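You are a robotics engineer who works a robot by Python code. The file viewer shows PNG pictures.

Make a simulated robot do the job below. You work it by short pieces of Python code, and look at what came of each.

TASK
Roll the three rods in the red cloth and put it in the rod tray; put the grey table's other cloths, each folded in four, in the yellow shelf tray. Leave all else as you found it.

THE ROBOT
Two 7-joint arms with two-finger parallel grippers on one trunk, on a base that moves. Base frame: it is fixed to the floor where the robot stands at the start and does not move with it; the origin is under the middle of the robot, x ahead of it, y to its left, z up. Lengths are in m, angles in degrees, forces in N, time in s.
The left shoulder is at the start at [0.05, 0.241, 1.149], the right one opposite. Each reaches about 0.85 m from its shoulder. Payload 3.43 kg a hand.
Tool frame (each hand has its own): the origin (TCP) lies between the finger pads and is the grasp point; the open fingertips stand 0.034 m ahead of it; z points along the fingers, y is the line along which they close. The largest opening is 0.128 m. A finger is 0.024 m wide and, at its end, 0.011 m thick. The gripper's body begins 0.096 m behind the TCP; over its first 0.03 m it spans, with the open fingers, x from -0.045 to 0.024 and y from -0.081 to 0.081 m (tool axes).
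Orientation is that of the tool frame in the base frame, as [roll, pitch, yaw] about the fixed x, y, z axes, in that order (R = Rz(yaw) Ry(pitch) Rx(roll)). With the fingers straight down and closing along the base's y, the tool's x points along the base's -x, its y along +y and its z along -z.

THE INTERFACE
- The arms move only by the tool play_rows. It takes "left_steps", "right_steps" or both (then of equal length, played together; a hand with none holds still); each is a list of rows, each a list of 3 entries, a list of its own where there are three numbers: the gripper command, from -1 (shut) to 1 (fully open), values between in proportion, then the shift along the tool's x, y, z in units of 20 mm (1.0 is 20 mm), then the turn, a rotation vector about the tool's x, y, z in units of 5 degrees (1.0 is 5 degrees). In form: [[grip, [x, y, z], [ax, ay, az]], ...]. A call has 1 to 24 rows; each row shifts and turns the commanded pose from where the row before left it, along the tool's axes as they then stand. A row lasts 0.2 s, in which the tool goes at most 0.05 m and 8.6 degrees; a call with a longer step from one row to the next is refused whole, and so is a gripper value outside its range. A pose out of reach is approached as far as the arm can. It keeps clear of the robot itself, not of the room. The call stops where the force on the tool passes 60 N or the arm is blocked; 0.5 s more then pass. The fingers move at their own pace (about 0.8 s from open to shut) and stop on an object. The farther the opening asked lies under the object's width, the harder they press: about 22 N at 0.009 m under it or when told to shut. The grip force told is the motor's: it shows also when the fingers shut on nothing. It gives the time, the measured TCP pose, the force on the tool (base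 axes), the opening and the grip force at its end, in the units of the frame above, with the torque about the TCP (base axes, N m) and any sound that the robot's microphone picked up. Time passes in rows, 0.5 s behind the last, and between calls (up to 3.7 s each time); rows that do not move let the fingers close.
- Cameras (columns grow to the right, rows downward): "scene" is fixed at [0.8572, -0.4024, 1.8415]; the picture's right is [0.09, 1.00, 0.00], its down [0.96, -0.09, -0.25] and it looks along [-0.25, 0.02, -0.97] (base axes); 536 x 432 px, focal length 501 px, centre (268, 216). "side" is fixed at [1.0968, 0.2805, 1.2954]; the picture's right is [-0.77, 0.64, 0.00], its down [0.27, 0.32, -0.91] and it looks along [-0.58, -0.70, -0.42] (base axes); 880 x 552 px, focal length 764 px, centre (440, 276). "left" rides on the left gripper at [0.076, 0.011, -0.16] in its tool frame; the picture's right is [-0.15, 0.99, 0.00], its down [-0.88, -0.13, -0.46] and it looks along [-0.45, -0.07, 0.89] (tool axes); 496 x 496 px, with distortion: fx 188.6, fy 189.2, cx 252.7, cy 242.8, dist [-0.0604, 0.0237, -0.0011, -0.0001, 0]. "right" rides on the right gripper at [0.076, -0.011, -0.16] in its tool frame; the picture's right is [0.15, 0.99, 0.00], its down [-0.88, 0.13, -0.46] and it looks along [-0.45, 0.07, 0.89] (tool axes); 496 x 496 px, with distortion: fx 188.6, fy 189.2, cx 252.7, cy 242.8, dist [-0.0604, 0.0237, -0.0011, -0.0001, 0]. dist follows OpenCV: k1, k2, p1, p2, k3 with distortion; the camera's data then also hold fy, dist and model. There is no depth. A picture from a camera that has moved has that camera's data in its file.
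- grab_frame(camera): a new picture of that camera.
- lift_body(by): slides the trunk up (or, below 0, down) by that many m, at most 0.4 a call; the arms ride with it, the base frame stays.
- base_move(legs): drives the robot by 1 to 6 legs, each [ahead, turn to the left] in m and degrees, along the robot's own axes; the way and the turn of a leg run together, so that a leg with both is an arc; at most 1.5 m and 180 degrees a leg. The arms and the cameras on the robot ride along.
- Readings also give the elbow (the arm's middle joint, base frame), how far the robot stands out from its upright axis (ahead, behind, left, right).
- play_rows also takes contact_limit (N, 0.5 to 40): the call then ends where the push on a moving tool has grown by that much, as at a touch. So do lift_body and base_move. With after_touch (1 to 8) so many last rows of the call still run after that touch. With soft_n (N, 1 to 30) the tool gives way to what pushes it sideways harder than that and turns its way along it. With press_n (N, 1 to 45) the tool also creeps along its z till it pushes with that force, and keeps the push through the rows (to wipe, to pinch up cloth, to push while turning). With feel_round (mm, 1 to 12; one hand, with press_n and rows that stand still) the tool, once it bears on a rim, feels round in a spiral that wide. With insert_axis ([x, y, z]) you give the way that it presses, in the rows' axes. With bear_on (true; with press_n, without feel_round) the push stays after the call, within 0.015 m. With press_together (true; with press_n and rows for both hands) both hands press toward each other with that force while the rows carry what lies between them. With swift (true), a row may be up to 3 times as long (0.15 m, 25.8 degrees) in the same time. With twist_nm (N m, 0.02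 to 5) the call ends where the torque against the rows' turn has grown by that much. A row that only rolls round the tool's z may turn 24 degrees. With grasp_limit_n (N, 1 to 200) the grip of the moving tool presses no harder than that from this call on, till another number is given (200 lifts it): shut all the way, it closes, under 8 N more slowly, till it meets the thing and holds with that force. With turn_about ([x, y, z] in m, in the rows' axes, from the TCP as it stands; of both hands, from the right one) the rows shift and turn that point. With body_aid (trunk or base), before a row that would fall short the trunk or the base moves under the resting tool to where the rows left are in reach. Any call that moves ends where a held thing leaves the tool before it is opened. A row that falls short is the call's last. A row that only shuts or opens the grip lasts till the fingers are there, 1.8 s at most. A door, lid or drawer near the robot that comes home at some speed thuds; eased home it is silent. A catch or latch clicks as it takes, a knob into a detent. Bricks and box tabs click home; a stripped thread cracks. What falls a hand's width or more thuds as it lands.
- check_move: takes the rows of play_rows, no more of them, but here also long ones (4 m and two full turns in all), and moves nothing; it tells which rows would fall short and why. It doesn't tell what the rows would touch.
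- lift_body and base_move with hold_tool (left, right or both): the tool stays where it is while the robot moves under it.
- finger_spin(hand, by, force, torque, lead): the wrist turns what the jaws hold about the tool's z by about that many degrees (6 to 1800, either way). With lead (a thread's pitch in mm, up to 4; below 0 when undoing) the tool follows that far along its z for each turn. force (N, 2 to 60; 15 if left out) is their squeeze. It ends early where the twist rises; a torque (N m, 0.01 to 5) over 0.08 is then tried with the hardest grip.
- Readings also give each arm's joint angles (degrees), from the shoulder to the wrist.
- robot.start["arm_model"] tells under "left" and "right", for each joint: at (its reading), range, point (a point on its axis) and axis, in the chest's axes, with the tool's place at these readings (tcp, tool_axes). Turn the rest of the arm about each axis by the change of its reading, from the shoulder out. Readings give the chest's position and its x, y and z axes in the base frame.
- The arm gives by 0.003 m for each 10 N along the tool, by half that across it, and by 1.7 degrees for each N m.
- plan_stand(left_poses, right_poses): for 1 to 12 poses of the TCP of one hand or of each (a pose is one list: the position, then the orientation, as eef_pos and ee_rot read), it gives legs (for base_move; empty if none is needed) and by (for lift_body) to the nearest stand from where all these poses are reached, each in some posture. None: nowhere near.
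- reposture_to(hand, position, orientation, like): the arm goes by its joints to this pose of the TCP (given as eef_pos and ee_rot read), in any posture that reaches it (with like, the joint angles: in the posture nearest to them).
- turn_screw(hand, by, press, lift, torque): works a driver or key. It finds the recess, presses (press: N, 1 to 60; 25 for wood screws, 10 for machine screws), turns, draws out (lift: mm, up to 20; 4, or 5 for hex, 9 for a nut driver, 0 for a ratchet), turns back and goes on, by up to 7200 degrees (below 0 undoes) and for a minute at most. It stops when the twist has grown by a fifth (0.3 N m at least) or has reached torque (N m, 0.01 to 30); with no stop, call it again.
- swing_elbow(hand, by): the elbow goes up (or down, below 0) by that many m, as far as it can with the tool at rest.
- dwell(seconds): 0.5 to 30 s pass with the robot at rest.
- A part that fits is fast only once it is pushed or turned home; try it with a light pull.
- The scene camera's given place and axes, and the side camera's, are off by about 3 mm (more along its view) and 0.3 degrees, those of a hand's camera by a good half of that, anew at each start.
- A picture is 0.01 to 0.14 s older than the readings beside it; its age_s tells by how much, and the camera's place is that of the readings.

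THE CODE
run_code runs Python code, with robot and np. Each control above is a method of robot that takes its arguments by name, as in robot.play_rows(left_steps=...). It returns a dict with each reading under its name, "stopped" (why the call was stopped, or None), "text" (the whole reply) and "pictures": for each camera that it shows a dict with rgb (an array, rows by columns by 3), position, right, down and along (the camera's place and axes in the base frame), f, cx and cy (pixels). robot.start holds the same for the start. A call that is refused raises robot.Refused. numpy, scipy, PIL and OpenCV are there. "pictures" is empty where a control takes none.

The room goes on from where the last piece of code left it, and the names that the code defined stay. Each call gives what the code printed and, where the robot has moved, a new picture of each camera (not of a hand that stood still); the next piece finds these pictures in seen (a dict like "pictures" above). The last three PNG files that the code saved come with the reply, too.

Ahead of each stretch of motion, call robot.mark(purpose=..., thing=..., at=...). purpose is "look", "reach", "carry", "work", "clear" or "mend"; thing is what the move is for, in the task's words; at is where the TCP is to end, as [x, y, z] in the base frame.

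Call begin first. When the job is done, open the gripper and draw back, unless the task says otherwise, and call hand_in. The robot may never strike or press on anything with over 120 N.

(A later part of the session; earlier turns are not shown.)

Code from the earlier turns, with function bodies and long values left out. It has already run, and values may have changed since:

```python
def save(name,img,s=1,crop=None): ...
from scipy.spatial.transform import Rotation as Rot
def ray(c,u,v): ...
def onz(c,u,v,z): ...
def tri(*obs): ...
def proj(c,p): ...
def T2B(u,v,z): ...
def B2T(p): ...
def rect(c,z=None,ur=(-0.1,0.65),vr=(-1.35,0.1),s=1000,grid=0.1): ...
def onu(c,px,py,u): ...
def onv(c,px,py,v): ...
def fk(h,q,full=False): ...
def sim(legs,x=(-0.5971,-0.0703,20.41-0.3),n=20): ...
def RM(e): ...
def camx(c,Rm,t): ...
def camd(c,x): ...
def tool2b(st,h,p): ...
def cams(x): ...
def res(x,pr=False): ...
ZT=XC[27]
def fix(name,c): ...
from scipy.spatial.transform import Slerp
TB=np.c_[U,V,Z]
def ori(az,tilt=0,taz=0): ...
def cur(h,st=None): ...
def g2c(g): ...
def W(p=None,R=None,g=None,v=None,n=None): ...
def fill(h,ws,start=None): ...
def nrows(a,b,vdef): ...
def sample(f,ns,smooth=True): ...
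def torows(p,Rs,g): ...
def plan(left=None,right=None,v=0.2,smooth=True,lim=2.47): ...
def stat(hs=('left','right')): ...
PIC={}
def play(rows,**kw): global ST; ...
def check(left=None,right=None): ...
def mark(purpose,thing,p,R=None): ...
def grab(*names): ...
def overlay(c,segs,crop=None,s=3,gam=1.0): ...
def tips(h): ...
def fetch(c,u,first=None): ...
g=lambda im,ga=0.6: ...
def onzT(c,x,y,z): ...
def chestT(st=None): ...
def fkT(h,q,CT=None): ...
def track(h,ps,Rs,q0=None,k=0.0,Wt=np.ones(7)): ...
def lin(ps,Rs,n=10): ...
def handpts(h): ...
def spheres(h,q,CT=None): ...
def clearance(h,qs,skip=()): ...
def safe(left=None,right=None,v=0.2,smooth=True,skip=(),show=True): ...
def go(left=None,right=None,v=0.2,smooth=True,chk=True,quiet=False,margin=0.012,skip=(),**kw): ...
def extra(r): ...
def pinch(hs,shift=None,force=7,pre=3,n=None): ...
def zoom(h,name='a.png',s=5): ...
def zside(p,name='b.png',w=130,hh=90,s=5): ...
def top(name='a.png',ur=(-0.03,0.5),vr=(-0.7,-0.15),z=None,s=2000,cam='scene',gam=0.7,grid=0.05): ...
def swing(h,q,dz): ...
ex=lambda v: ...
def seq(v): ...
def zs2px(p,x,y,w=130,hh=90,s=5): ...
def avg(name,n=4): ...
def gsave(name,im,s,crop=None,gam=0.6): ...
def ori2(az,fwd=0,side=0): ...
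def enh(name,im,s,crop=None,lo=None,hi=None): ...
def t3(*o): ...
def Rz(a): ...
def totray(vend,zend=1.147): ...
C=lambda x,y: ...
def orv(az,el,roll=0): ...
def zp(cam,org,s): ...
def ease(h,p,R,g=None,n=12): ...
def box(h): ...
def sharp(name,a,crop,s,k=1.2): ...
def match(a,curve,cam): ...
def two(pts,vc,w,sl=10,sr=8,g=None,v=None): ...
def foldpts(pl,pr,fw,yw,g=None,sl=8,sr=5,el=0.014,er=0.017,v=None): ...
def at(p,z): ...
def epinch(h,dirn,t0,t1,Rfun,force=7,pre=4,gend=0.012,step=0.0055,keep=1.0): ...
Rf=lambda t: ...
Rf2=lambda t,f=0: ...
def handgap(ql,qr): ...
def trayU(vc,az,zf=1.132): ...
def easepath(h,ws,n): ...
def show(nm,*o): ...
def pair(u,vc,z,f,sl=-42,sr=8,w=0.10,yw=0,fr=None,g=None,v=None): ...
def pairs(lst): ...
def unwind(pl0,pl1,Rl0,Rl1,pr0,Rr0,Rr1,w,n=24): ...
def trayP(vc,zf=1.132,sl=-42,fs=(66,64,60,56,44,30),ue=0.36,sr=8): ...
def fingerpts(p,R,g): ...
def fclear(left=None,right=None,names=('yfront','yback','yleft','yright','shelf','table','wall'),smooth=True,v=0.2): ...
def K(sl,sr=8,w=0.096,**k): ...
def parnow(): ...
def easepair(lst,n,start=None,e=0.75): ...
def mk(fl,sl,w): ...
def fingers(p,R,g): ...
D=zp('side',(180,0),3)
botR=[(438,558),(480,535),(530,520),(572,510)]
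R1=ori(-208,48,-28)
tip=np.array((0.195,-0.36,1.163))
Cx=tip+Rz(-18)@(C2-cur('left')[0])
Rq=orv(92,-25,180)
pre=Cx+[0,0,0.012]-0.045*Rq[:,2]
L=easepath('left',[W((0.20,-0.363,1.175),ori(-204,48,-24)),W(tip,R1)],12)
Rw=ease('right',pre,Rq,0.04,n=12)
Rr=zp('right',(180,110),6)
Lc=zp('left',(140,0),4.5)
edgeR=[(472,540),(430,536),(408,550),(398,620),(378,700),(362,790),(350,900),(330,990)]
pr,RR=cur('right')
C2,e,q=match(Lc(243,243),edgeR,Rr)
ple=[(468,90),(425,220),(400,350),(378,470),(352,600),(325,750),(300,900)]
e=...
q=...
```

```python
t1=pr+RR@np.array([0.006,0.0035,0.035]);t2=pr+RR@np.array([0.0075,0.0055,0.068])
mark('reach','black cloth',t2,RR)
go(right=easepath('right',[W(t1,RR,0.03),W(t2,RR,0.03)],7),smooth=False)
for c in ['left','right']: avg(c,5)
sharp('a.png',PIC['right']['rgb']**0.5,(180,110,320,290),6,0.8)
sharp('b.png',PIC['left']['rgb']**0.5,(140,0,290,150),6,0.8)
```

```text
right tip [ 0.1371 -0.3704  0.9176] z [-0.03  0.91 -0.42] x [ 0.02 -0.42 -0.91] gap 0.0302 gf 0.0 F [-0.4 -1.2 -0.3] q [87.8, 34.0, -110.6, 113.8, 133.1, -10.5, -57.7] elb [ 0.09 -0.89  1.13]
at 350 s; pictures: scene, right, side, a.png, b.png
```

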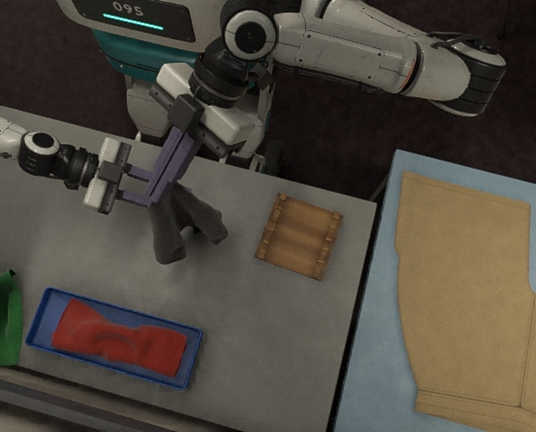

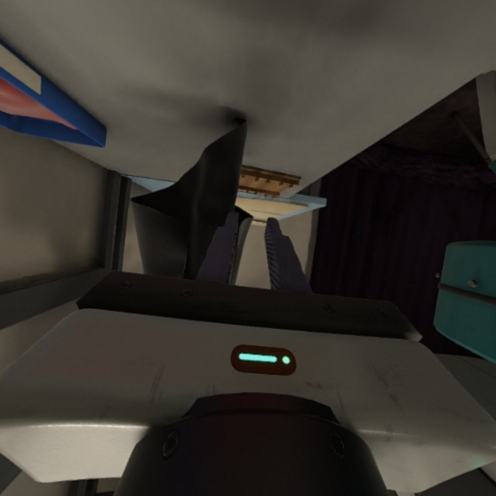

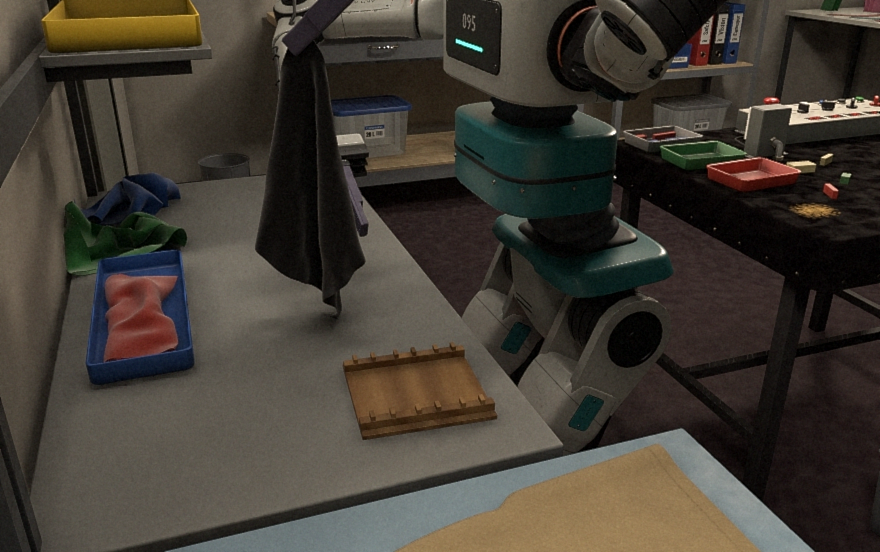

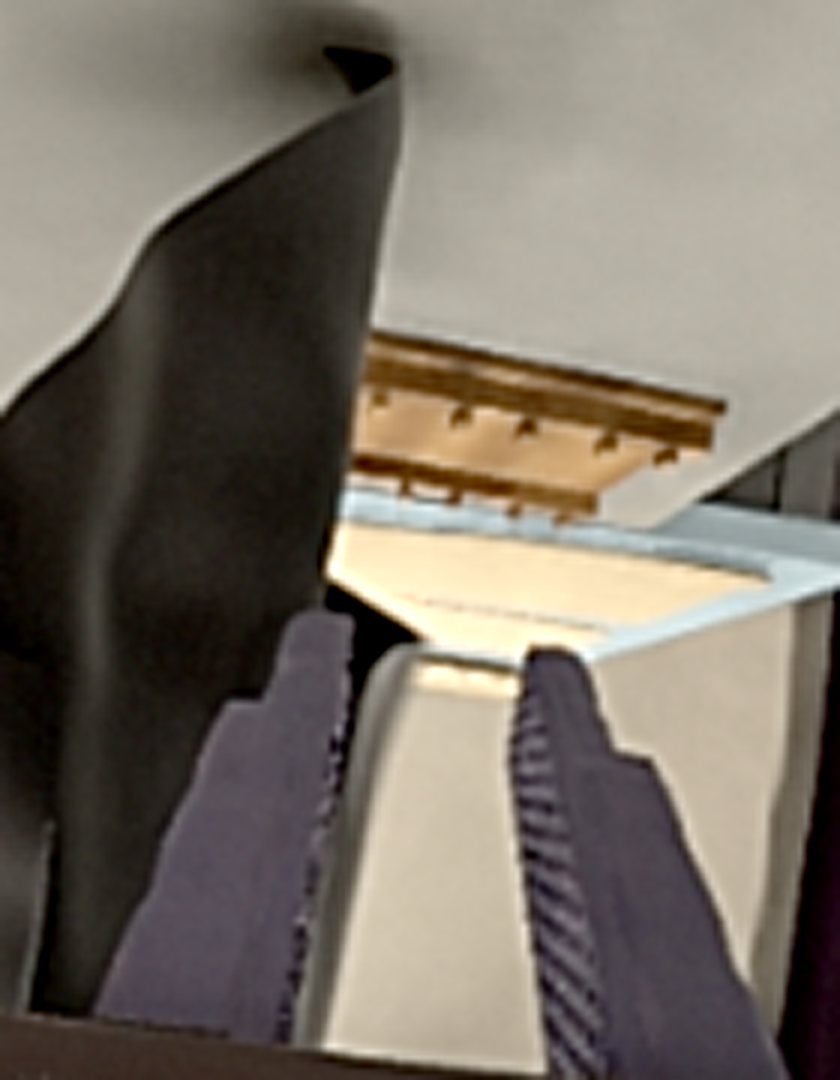

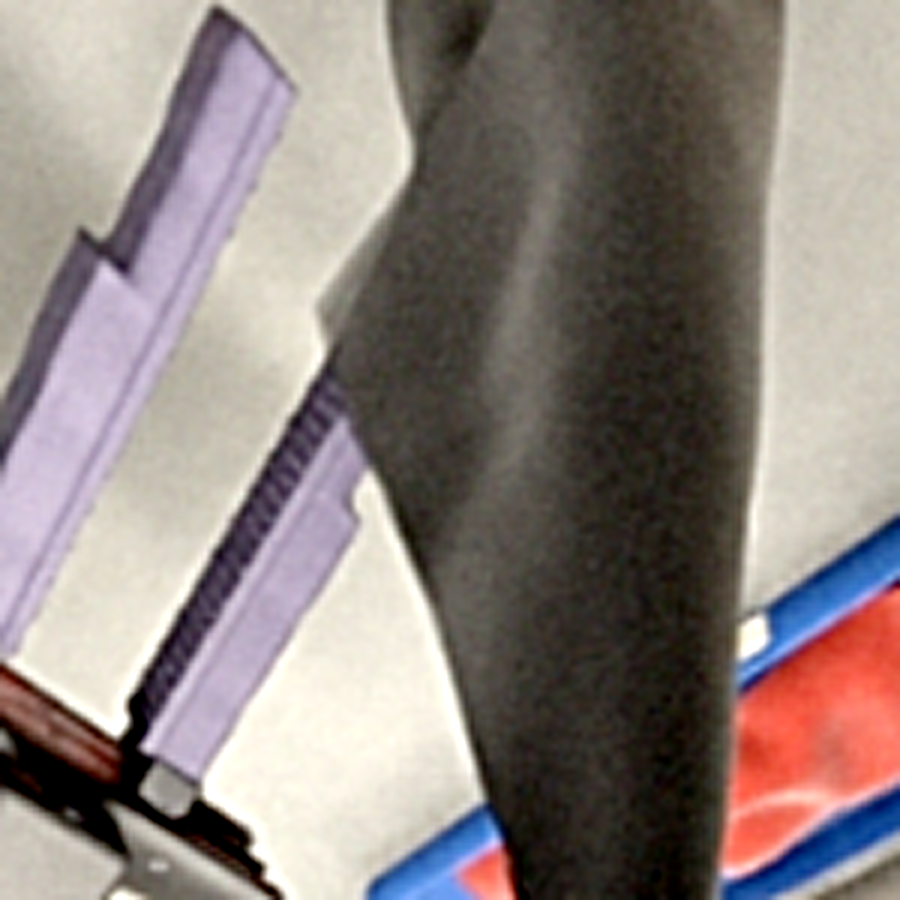

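```python
pr,RR=cur('right')
go(right=[W(pr+0.003*RR[:,2]+0.001*RR[:,0],g=0.014,n=2),W(g=0.0,n=1)],smooth=False)
for c in ['left','right']: avg(c,4)
sharp('b.png',PIC['left']['rgb']**0.5,(140,0,290,150),6,0.8)
cL=np.array([-0.007,0,-0.025]);cR=np.array([0.008,0,-0.025])
def spread(cL,cR,pl1,Rl1,Rr1,wc,n=24,dip=0.006,e=0.75):
    "both hands go so that the held corners end level, wc apart; pl1: left tip at the end"
    (pl0,Rl0),(pr0,Rr0)=cur('left'),cur('right');a0=pl0+Rl0@cL;b0=pr0+Rr0@cR;a1=np.array(pl1)+Rl1@cL
    s=np.arange(1,n+1)/n;s=np.clip(s-np.sin(2*np.pi*s)/(2*np.pi)*e,0,1);d0=b0-a0;d1=np.array([0,-wc,0]);L=[];Rw=[]
    sl=Slerp([0,1],Rot.from_matrix([Rl0,Rl1]));sr=Slerp([0,1],Rot.from_matrix([Rr0,Rr1]))
    ax=np.cross(d0,d1);ang=np.arctan2(np.linalg.norm(ax),d0@d1);ax/=np.linalg.norm(ax);print('corner distance now',np.linalg.norm(d0).round(3))
    for a in s:
        P=a0+(a1-a0)*a;d=Rot.from_rotvec(ax*ang*a).apply(d0/np.linalg.norm(d0))*(np.linalg.norm(d0)*(1-a)+wc*a-dip*np.sin(np.pi*a))
        Rl=sl(a).as_matrix();Rr_=sr(a).as_matrix();L.append(W(P-Rl@cL,Rl,n=1));Rw.append(W(P+d-Rr_@cR,Rr_,n=1))
    return L,Rw
def full(L=None,Rw=None,smooth=False,**k):
    safe(L,Rw,smooth=smooth,**k);rows,SM=plan(L,Rw,smooth=smooth);n=len(next(iter(rows.values())))
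    print(n,'rows:',robot.check_move(**{h+'_steps':x[:24] for h,x in rows.items()})['text'][:350])
    if L and Rw: print('handgap',handgap(track('left',*SM['left'][:2],k=0.006),track('right',*SM['right'][:2],k=0.006)).min())
L,Rw=spread(cL,cR,(0.09,-0.288,1.085),ori2(-90,0,9),ori2(-90,0,7),0.268,dip=0.012)
full(L,Rw);print(L[-1]['p'],Rw[-1]['p'])
```

```text
right tip [ 0.136  -0.3679  0.9156] z [-0.03  0.91 -0.42] x [ 0.02 -0.42 -0.91] gap 0.002 gf 21.6 F [-1.6 -1.8  0.3] q [87.7, 33.4, -110.8, 113.7, 132.9, -9.9, -57.5] elb [ 0.09 -0.89  1.13]
corner distance now 0.273
left 28 rows; end q [127.  45. -90. 118. -57. 108. -15.] elbow [ 0.   -0.05  1.29] {}
right 28 rows; end q [ 144.   27. -109.  112.  139.  -76.  -16.] elbow [-0.   -0.86  1.38] {}
28 rows: every row is in reach
handgap 0.081
[ 0.09  -0.288  1.085] [ 0.09   -0.542   1.0869]
at 353 s; pictures: scene, right, side, b.png
```

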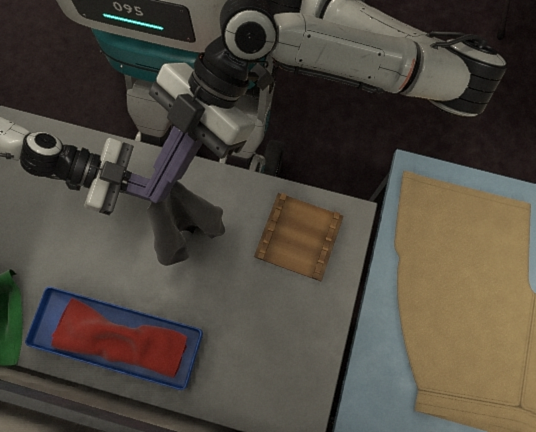

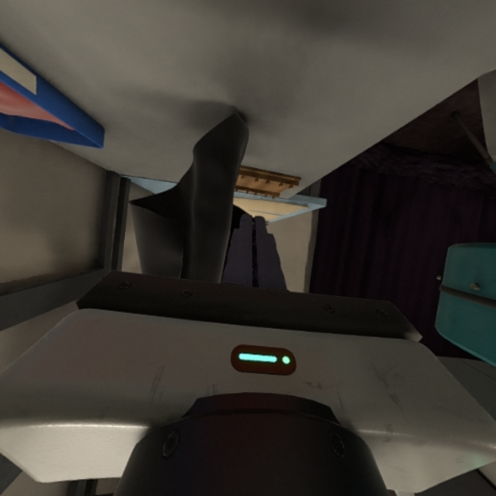

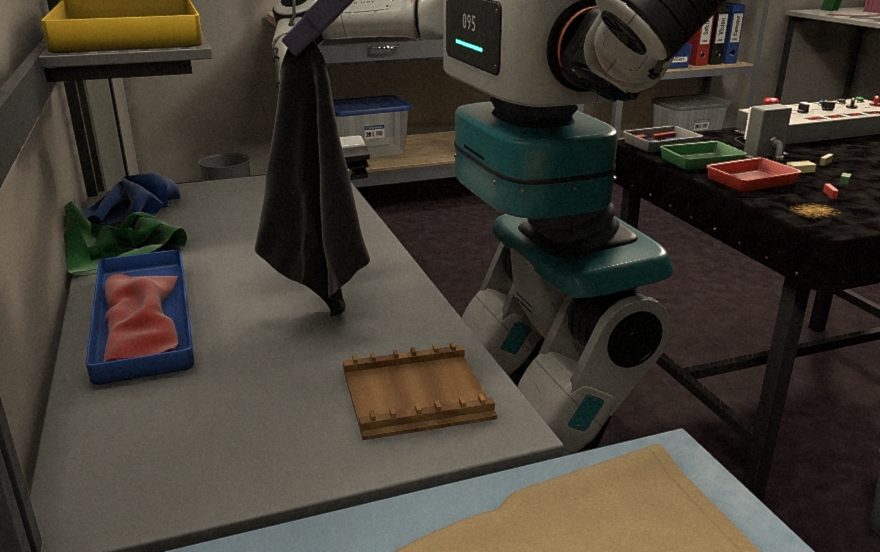

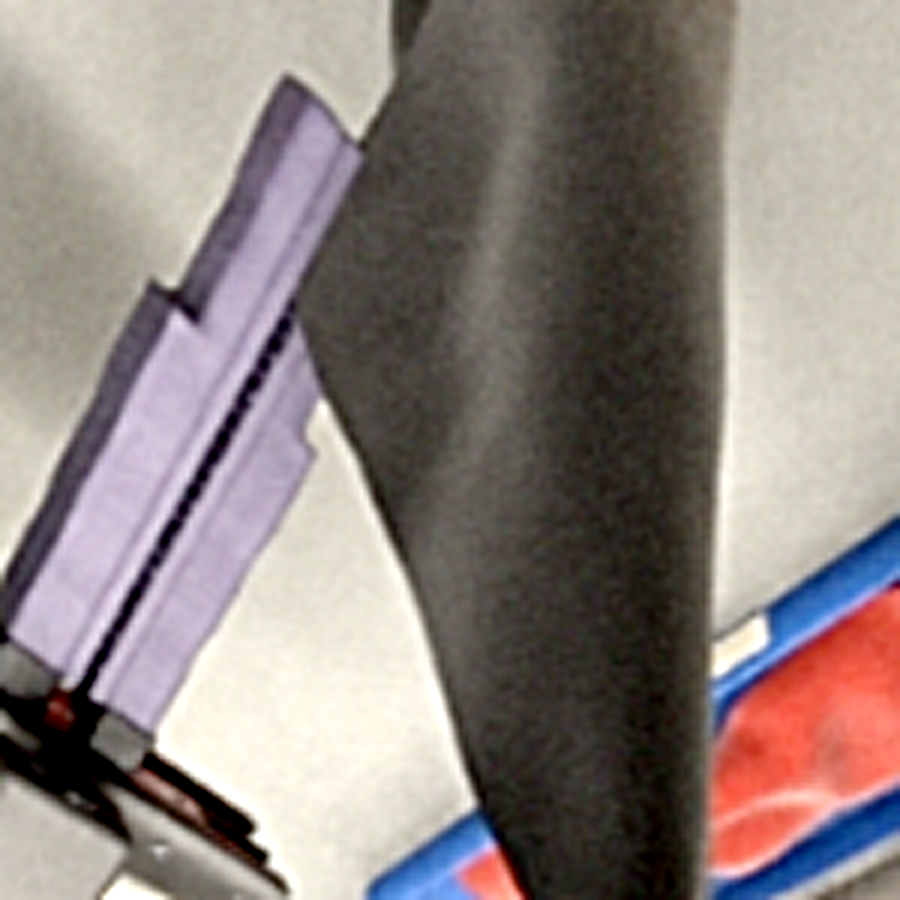

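```python
L,Rw=spread(cL,cR,(0.09,-0.288,1.085),ori2(-90,0,9),ori2(-90,0,7),0.268,dip=0.012,e=0.55)
rows,SM=plan(L,Rw,smooth=False);print(len(rows['left']))
mark('work','black cloth',Rw[-1]['p'],Rw[-1]['R'])
go(L,Rw,smooth=False)
for c in ['left','right','scene','side']: avg(c,3)
gsave('a.png',PIC['side']['rgb'],3,(200,0,500,380),0.5)
gsave('b.png',PIC['left']['rgb'],3,(130,0,380,300),0.55)
```

```text
corner distance now 0.273
24
left tip [ 0.0896 -0.2874  1.0846] z [ 0.    0.15 -0.99] x [-0.   -0.99 -0.15] gap 0.002 gf 22.1 F [-1.4  0.1  1. ] q [133.1, 44.6, -97.7, 118.3, -55.2, 104.3, -18.1] elb [-0.01 -0.05  1.31]
right tip [ 0.0898 -0.5422  1.0861] z [ 0.    0.13 -0.99] x [-0.01 -0.99 -0.13] gap 0.002 gf 22.1 F [-1.1 -0.1 -0.6] q [146.4, 26.5, -111.3, 112.4, 140.7, -74.4, -17.1] elb [-0.01 -0.86  1.38]
at 359 s; pictures: scene, right, left, side, a.png, b.png
```

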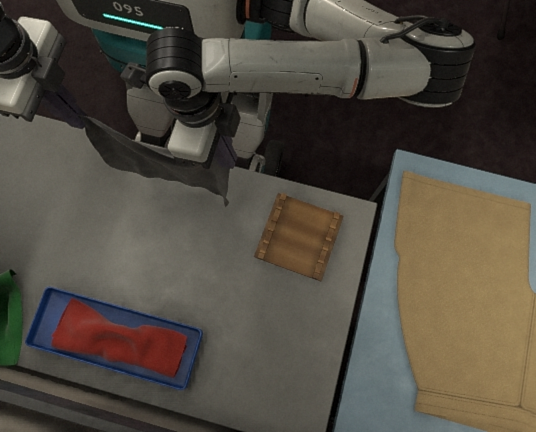

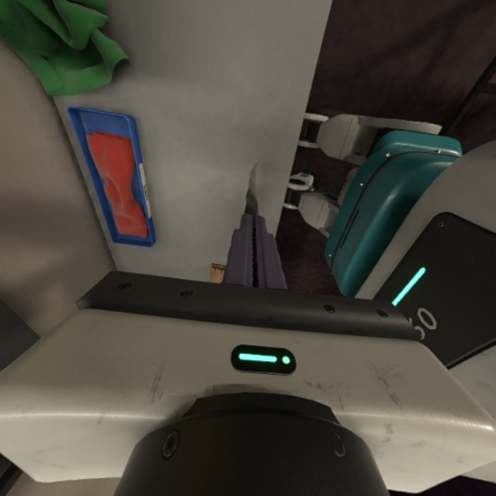

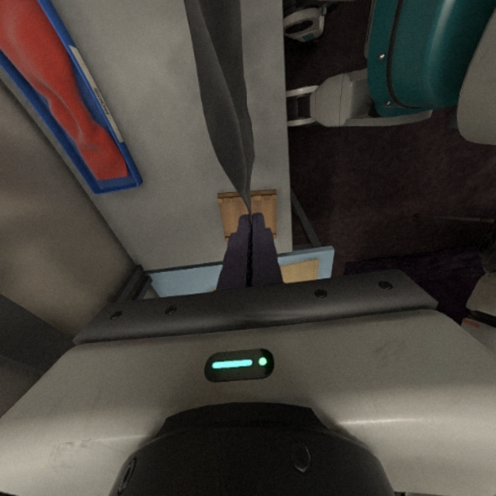

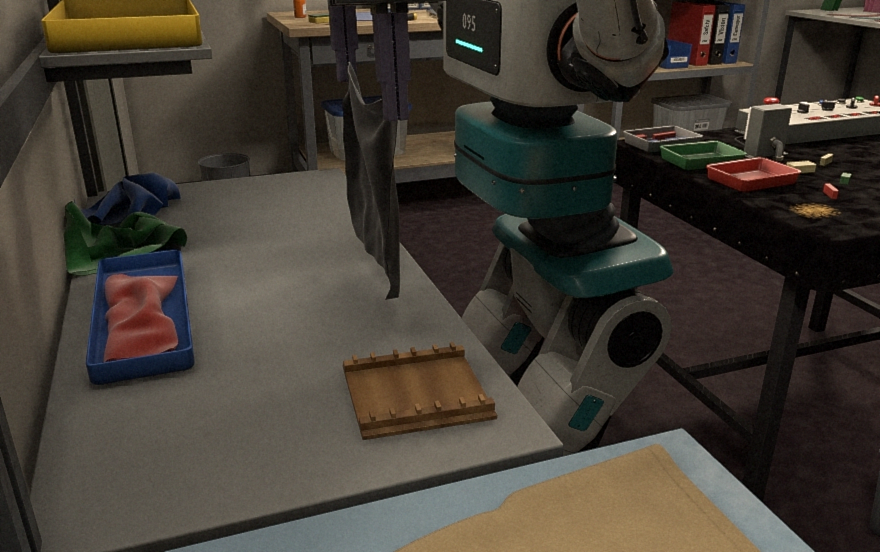

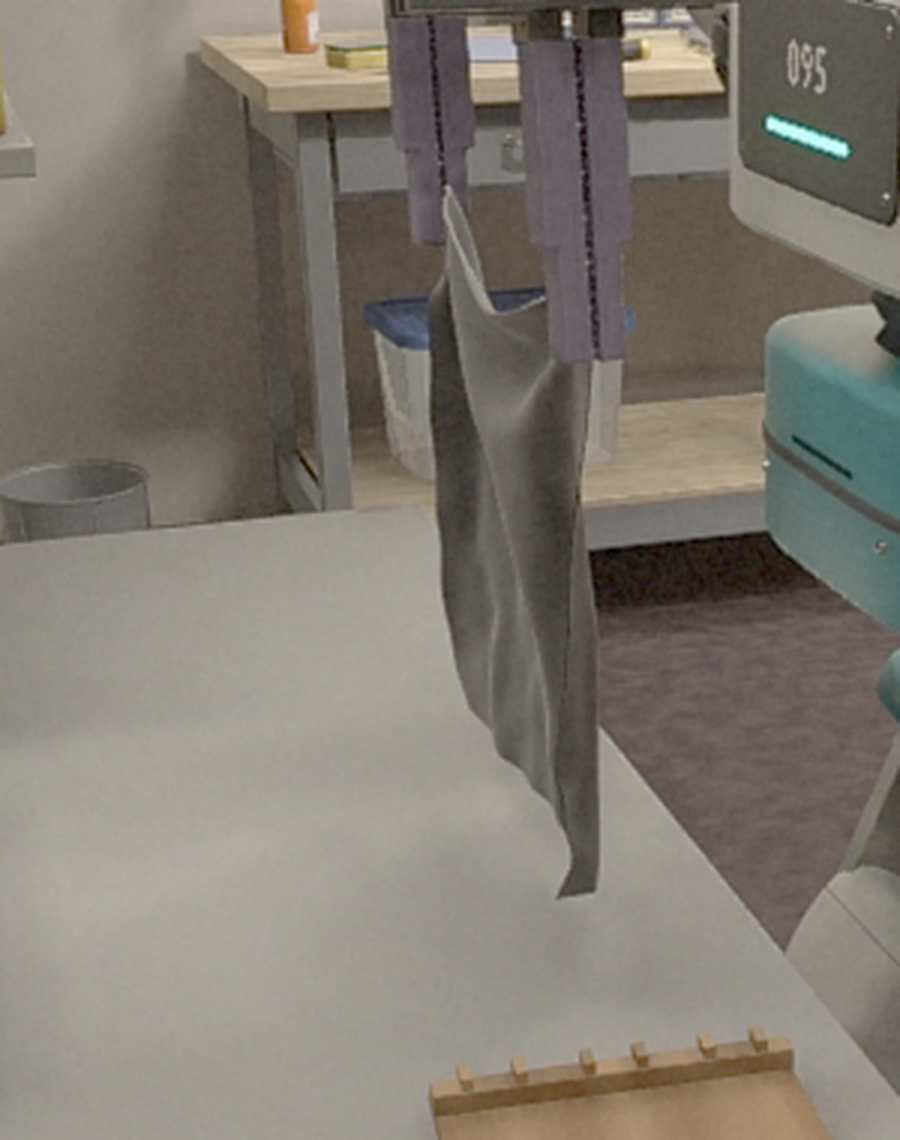

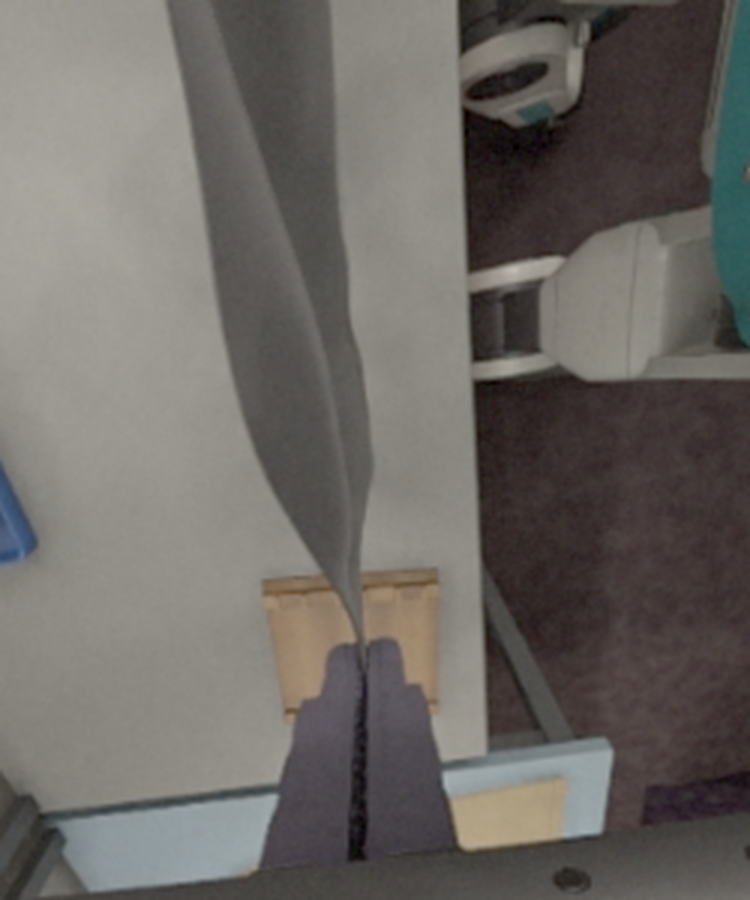

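```python
def easetwo(L,Rw,n):
    return easepath('left',L,n),easepath('right',Rw,n)
L,Rw=two([(0.10,1.06,1,-0.412),(0.133,1.04,5,-0.41),(0.172,1.003,10,-0.408),(0.21,0.96,15,-0.407),(0.234,0.928,18,-0.407)],-0.407,0.257,8,5)
L,Rw=easetwo(L,Rw,16);full(L,Rw)
mark('work','black cloth',Rw[-1]['p'],Rw[-1]['R'])
go(L,Rw,smooth=False)
for c in ['left','right','scene','side']: avg(c,4)
a=rect(PIC['scene'],z=ZT+0.003,ur=(0.0,0.33),vr=(-0.62,-0.2),s=2000,grid=0.05);b=rect(PIC['side'],z=ZT+0.003,ur=(0.0,0.33),vr=(-0.62,-0.2),s=2000,grid=0.05)
gsave('a.png',np.hstack([a,b]),1,None,0.6)
a=rect(PIC['left'],z=ZT+0.003,ur=(0.0,0.33),vr=(-0.62,-0.2),s=2000,grid=0.05);b=rect(PIC['right'],z=ZT+0.003,ur=(0.0,0.33),vr=(-0.62,-0.2),s=2000,grid=0.05)
gsave('b.png',np.hstack([a,b]),1,None,0.6)
```

```text
left 16 rows; end q [ 111.   46. -108.  119.  -98.   83.  -16.] elbow [ 0.03 -0.04  1.23] {}
right 16 rows; end q [ 126.   18. -124.  112.   98.  -54.   -3.] elbow [ 0.07 -0.82  1.32] {'shelf': (0.056, 15, 'hand')}
16 rows: every row is in reach
handgap 0.082
left tip [ 0.2339 -0.2785  0.9284] z [ 0.31  0.14 -0.94] x [ 0.04 -0.99 -0.13] gap 0.002 gf 21.9 F [-0.1 -0.6  0. ] q [114.0, 44.8, -111.6, 119.3, -97.1, 80.4, -15.8] elb [ 0.03 -0.05  1.24]
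right tip [ 0.2334 -0.5362  0.9279] z [ 0.3   0.09 -0.95] x [ 0.03 -1.   -0.09] gap 0.002 gf 22.1 F [0.2 0.1 0.7] q [131.2, 14.9, -129.2, 111.5, 103.4, -47.8, -5.6] elb [ 0.06 -0.8   1.34]
at 363 s; pictures: scene, right, left, side, a.png, b.png
```

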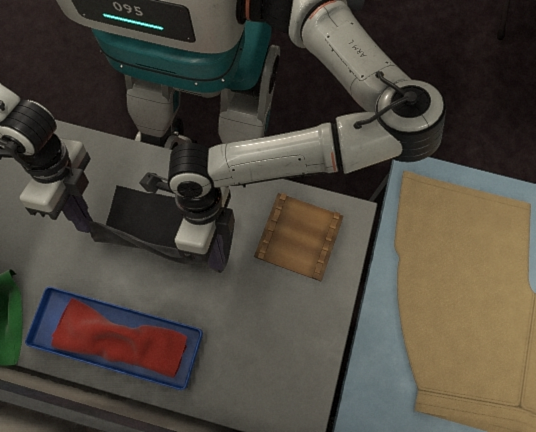

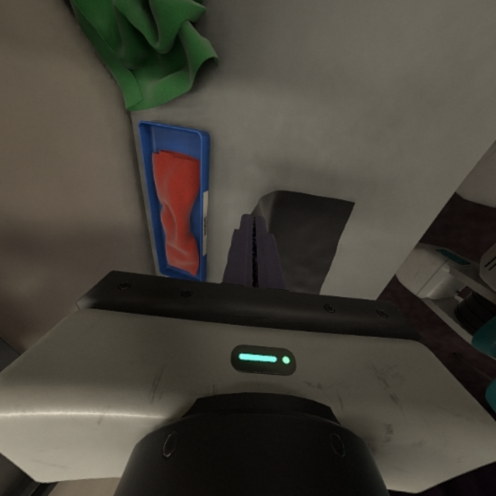

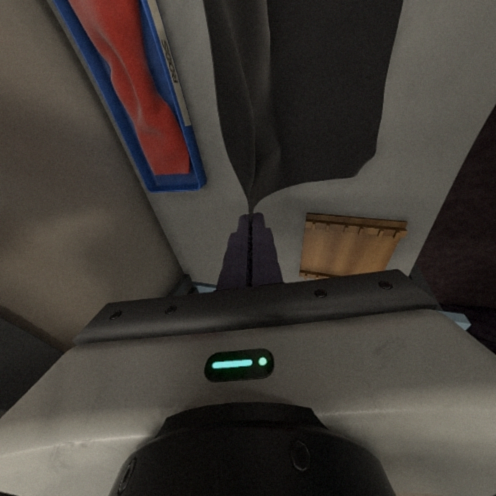

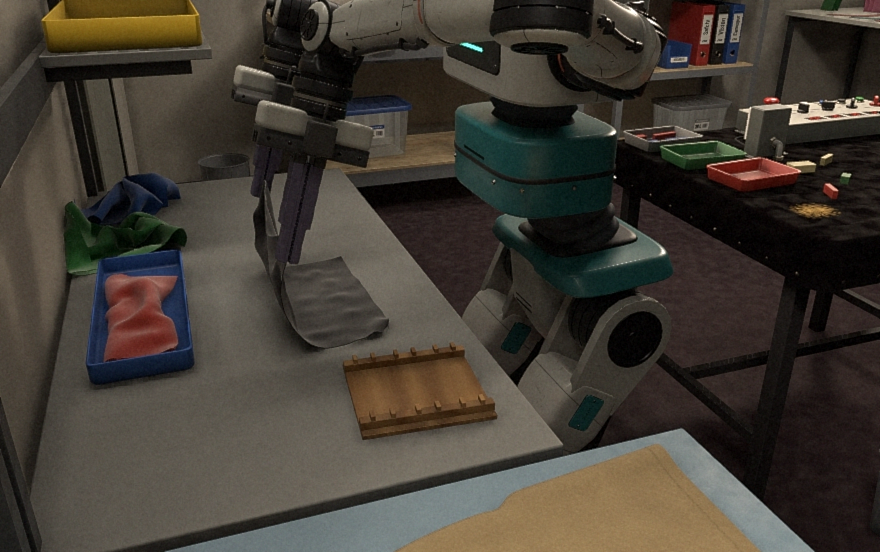

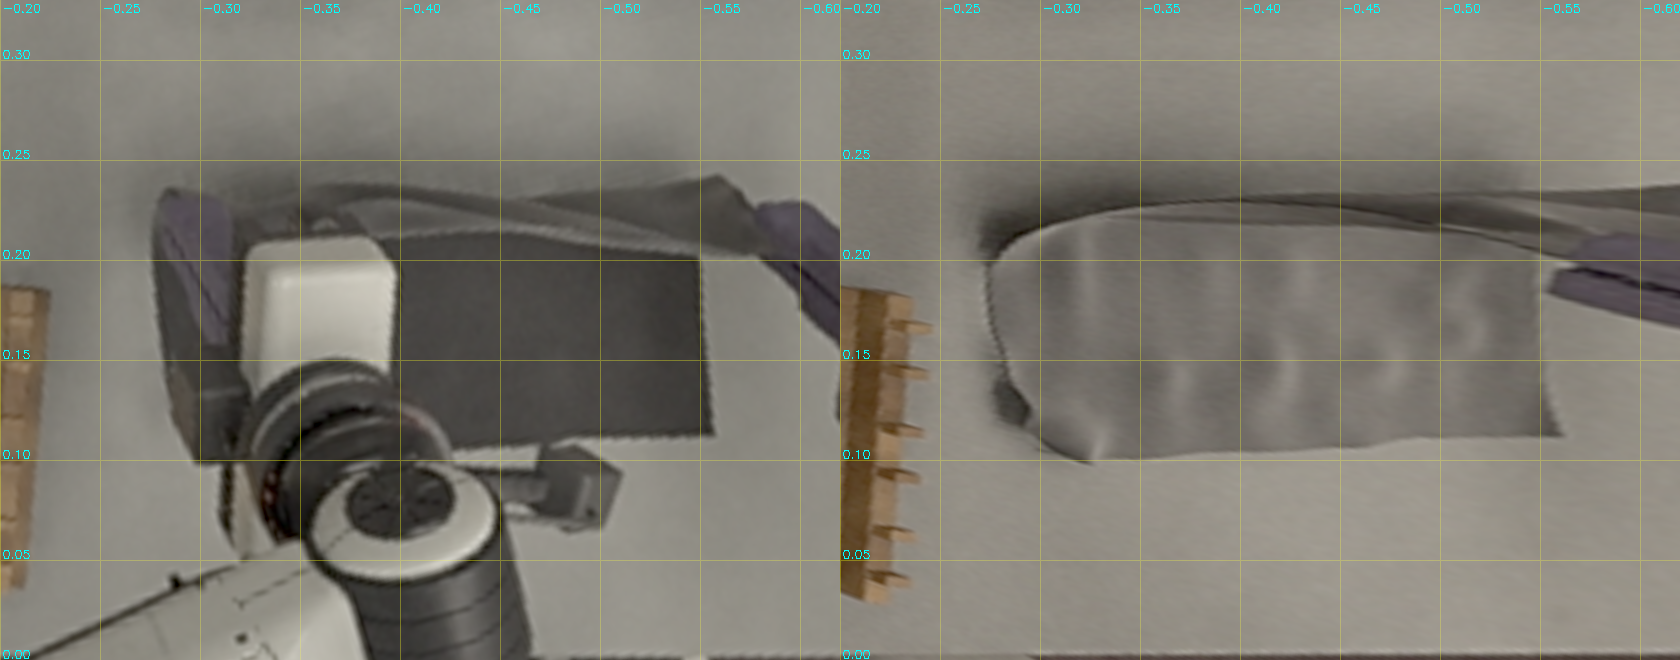

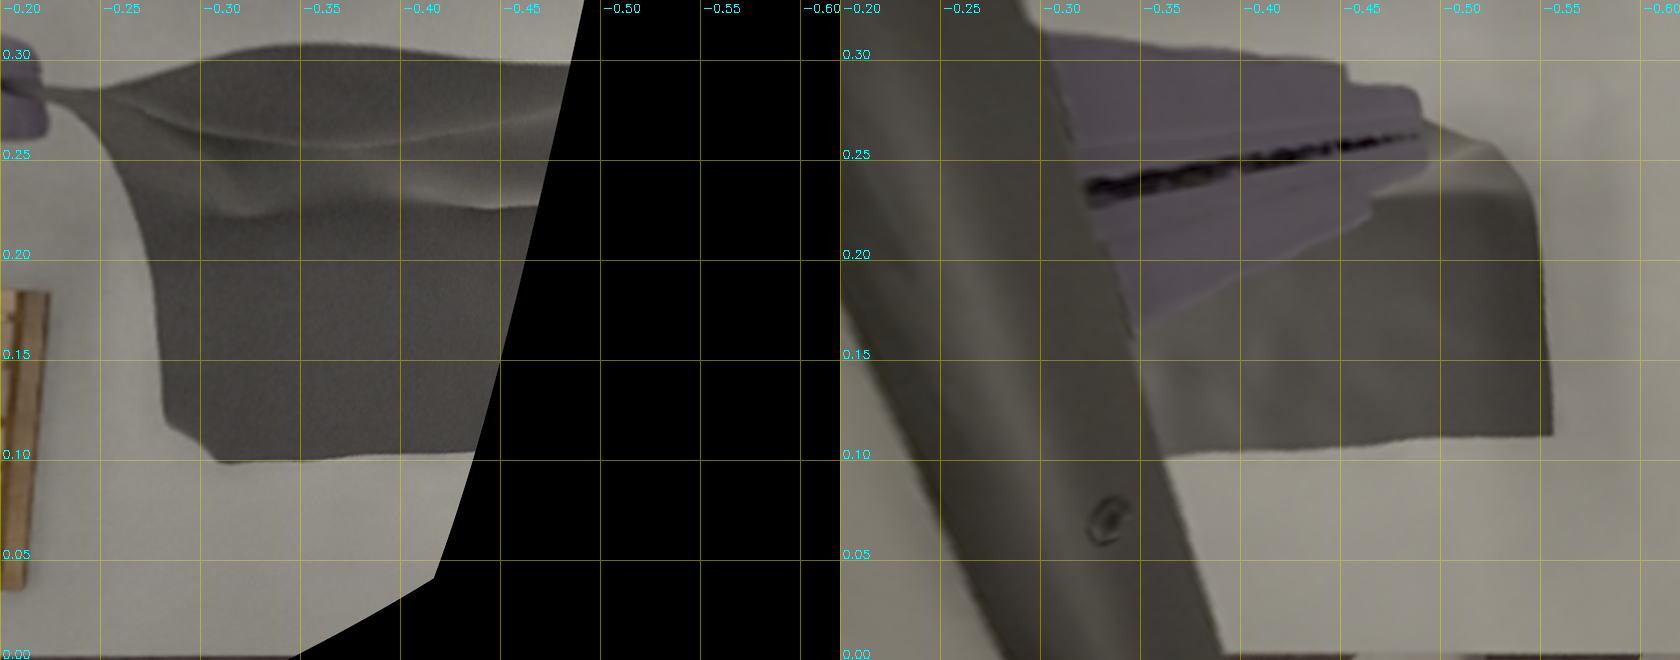

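```python
def fold1(Dc,Cc,w,inside=0.044,sl=8,sr=5):
    c=(np.array(Dc)+Cc)/2;d=np.array(Dc)-Cc;yw=np.degrees(np.arctan2(-d[0],d[1]));n=Rz(yw)[:2,0];P0=parnow();ce=c+inside*n
    def Q(f,z,fw,k=1,g=0.0,c0=None): 
        q=P0[:2]+(ce-P0[:2])*f if c0 is None else c0
        return (q[0],q[1],z,fw,K(sl,sr,w=w,yw=yw*k,g=g))
    arc=[Q(0.35,0.914,20,0.4),Q(0.7,0.885,21,0.8),Q(0.93,0.85,20),Q(1,0.818,18)]
    rel=[Q(1,0.817,17,g=0.02,c0=ce-0.002*n),Q(1,0.8145,10,g=0.02,c0=ce-0.028*n),Q(1,0.8145,4,g=0.02,c0=ce-0.052*n),Q(1,0.845,2,g=0.022,c0=ce-0.062*n)]
    return arc,rel
arc,rel=fold1((0.0975,-0.284),(0.112,-0.556),0.257)
L,Rw=easepair(arc,12);L2,R2=pairs(rel)
for i,n in enumerate([3,3,3,2]): L2[i]['n']=R2[i]['n']=n
full(L+L2,Rw+R2)
mark('work','black cloth',Rw[-1]['p'],Rw[-1]['R'])
go(L,Rw,smooth=False)
for c in ['left','right','scene','side']: avg(c,3)
a=rect(PIC['left'],z=ZT+0.003,ur=(0.0,0.33),vr=(-0.62,-0.2),s=2000,grid=0.05);b=rect(PIC['right'],z=ZT+0.003,ur=(0.0,0.33),vr=(-0.62,-0.2),s=2000,grid=0.05)
gsave('b.png',np.hstack([a,b]),1,None,0.6)
gsave('a.png',PIC['side']['rgb'],5,(230,200,430,370),0.5)
```

```text
left 23 rows; end q [ 102.   46. -111.  135.  -95.   83.    0.] elbow [ 0.04 -0.04  1.19] {}
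right 23 rows; end q [ 120.   18. -127.  126.   98.  -49.    4.] elbow [ 0.09 -0.82  1.29] {'shelf': (0.056, 0, 'hand')}
23 rows: every row is in reach
handgap 0.082
left tip [ 0.1414 -0.2902  0.8177] z [ 0.3   0.16 -0.94] x [ 0.1  -0.99 -0.13] gap 0.002 gf 22.0 F [ 1.3 -0.7 -1. ] q [102.0, 42.5, -121.3, 135.3, -117.9, 78.0, 11.1] elb [ 0.05 -0.06  1.19]
right tip [ 0.1563 -0.5458  0.8173] z [ 0.31  0.1  -0.95] x [ 0.08 -0.99 -0.08] gap 0.002 gf 22.4 F [ 1.4 -0.5 -0.7] q [115.3, 14.6, -130.7, 126.2, 68.0, -50.1, 24.7] elb [ 0.1  -0.8   1.27]
at 366 s; pictures: scene, right, left, side, b.png, a.png
```

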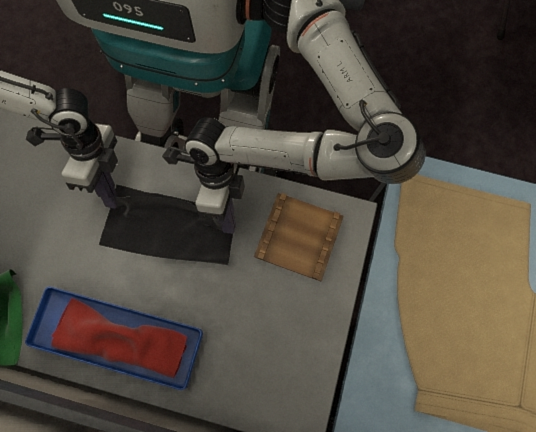

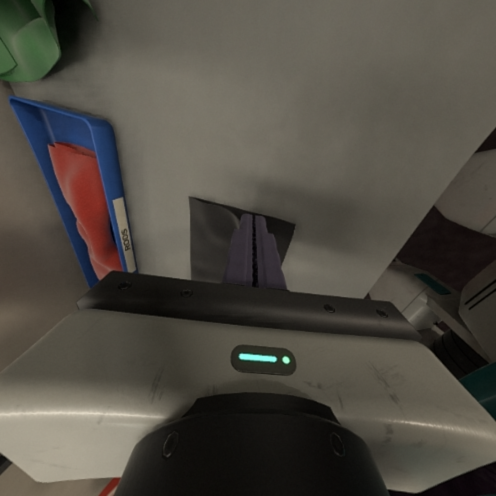

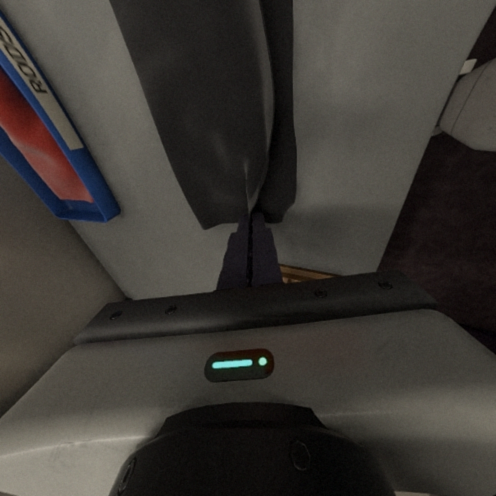

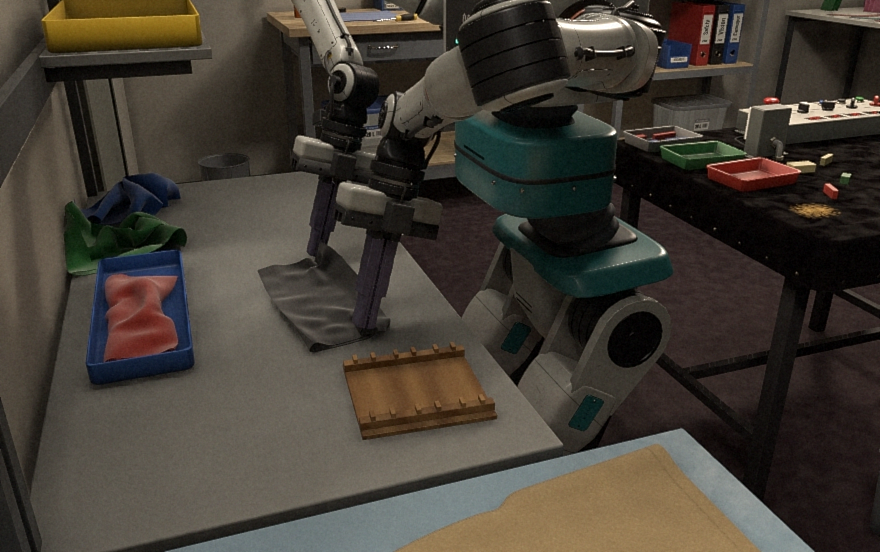

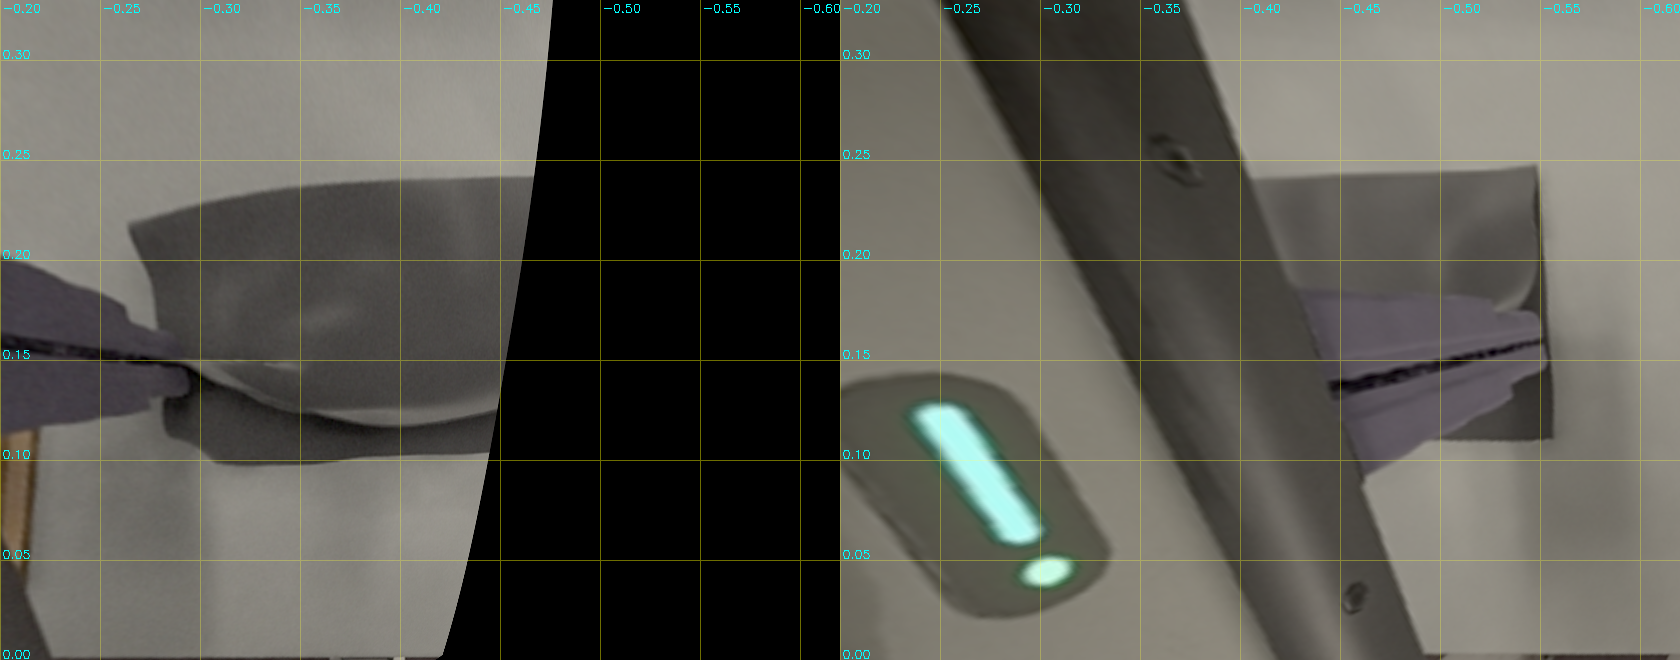

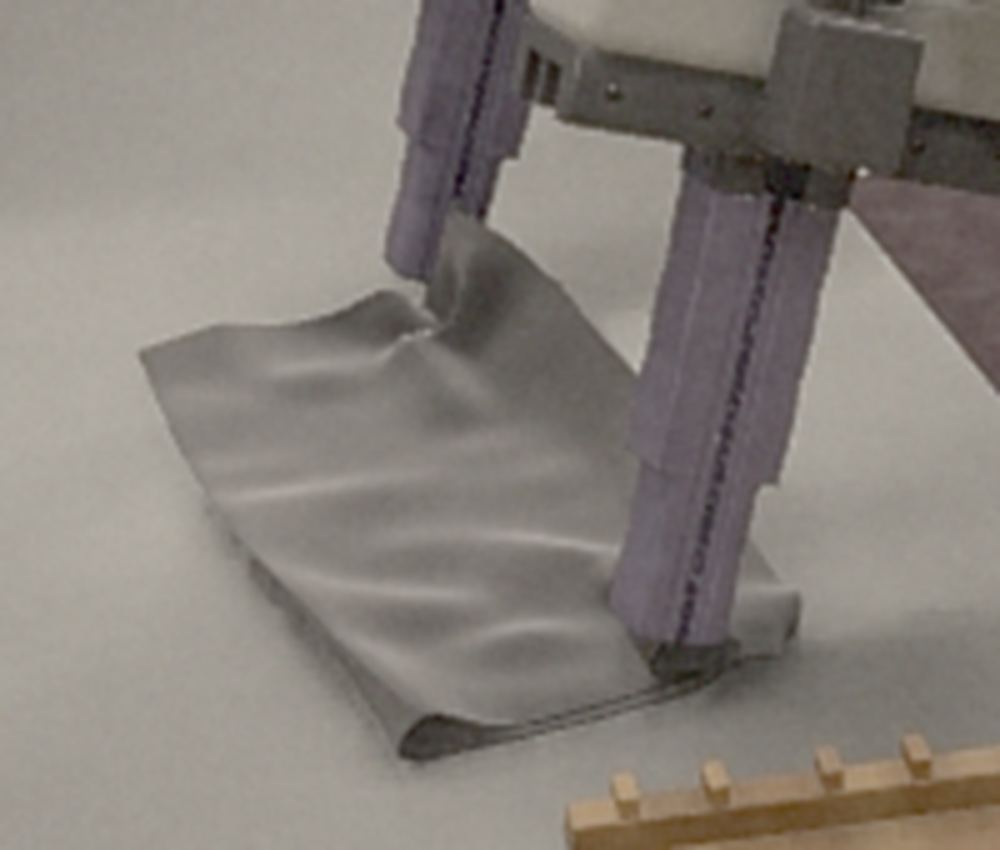

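```python
L2,R2=pairs(rel)
for i,n in enumerate([3,3,3,2]): L2[i]['n']=R2[i]['n']=n
L3=[W((0.12,-0.34,0.875),ori2(-90,3,4),0.026,n=3),W((0.19,-0.45,0.885),ori2(-90,0,1),0.03,n=4),W((0.236,-0.525,0.86),ori2(-88,-3,0),0.03,n=4),W((0.24,-0.53,0.845),ori2(-88,-3,0),0.03,n=2)]
R3=[W((0.10,-0.60,0.89),ori2(-90,2,20),0.03,n=3),W((0.10,-0.67,0.935),ori2(-90,0,42),0.04,n=4),W((0.11,-0.69,0.96),ori2(-90,0,60),0.045,n=4),W((0.11,-0.69,0.96),ori2(-90,0,63),0.045,n=2)]
full(L2+L3,R2+R3,smooth=True)
```

```text
left 24 rows; end q [  94.    2. -102.   72.  -80.   81.  -20.] elbow [ 0.13 -0.26  1.17] {'shelf': (0.019, 21, 'hand'), 'bracket': (0.037, 22, 'hand'), 'yfront': (0.04, 21, 'hand'), 'yleft': (0.04, 21, 'hand')}
right 24 rows; end q [ 108.   91. -121.  117.  149.  -60.  -88.] elbow [-0.16 -1.05  1.14] {}
24 rows: every row is in reach
handgap 0.079
at 366 s; pictures: scene, side
```

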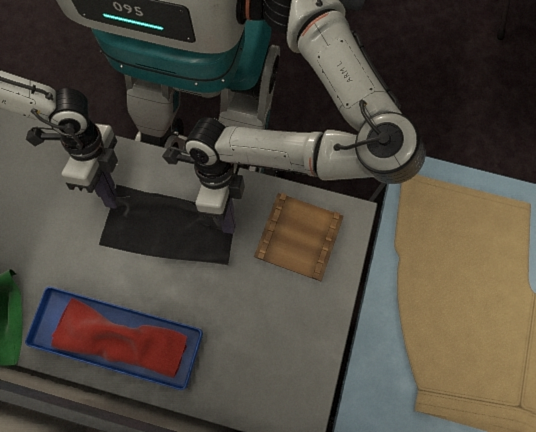

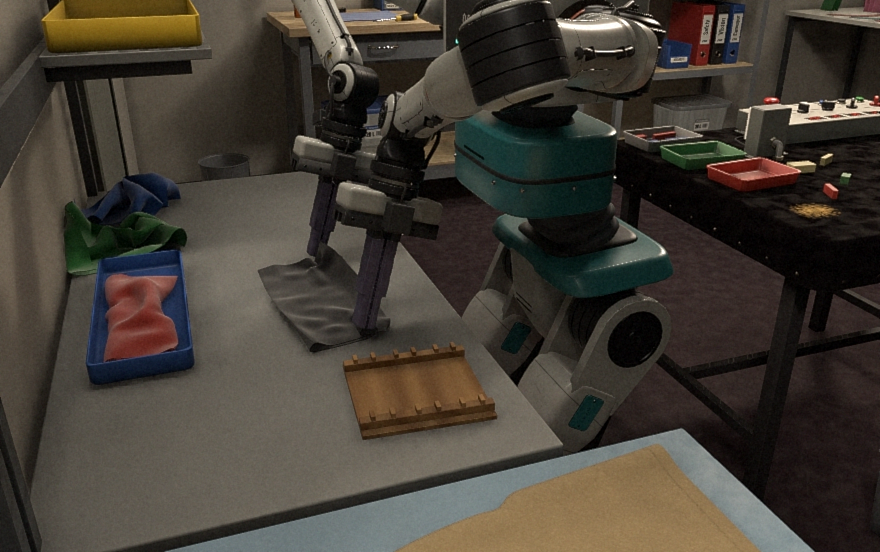

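```python
L3=[W((0.12,-0.34,0.865),ori2(-90,3,4),0.026,n=3),W((0.185,-0.45,0.865),ori2(-90,1,1),0.03,n=4),W((0.233,-0.52,0.845),ori2(-88,-2,0),0.03,n=4),W((0.24,-0.53,0.833),ori2(-88,-3,0),0.03,n=2)]
safe(L2+L3,R2+R3)
mark('reach','black cloth',L3[-1]['p'],L3[-1]['R'])
go(L2+L3,R2+R3)
for c in ['left','right','scene','side']: avg(c,4)
a=rect(PIC['left'],z=ZT+0.005,ur=(0.05,0.30),vr=(-0.62,-0.45),s=3500,grid=0.02);b=rect(PIC['scene'],z=ZT+0.005,ur=(0.05,0.30),vr=(-0.62,-0.25),s=3500,grid=0.05)
gsave('b.png',np.hstack([a,b]),1,None,0.5)
gsave('a.png',PIC['side']['rgb'],5,(230,200,430,370),0.5)
```

```text
left 24 rows; end q [  92.    1. -102.   71.  -81.   80.  -20.] elbow [ 0.13 -0.26  1.16] {'shelf': (0.033, 22, 'hand'), 'bracket': (0.042, 23, 'hand'), 'yfront': (0.054, 22, 'hand'), 'yleft': (0.054, 22, 'hand')}
right 24 rows; end q [ 108.   91. -121.  117.  149.  -60.  -88.] elbow [-0.16 -1.05  1.14] {}
left tip [ 0.2399 -0.5298  0.8334] z [-0.05 -0.   -1.  ] x [ 0.03 -1.   -0.  ] gap 0.03 gf 0.0 F [-0.8  0.7 -1.7] q [94.4, 1.0, -105.5, 71.3, -77.9, 78.0, -20.8] elb [ 0.12 -0.27  1.17]
right tip [ 0.11   -0.6904  0.9604] z [ 0.    0.89 -0.45] x [ 0.   -0.45 -0.89] gap 0.044 gf 0.2 F [-1.6  1.2 -0.1] q [112.8, 91.4, -125.4, 117.3, 148.7, -60.5, -87.8] elb [-0.16 -1.05  1.14]
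at 371 s; pictures: scene, right, left, side, b.png, a.png
```

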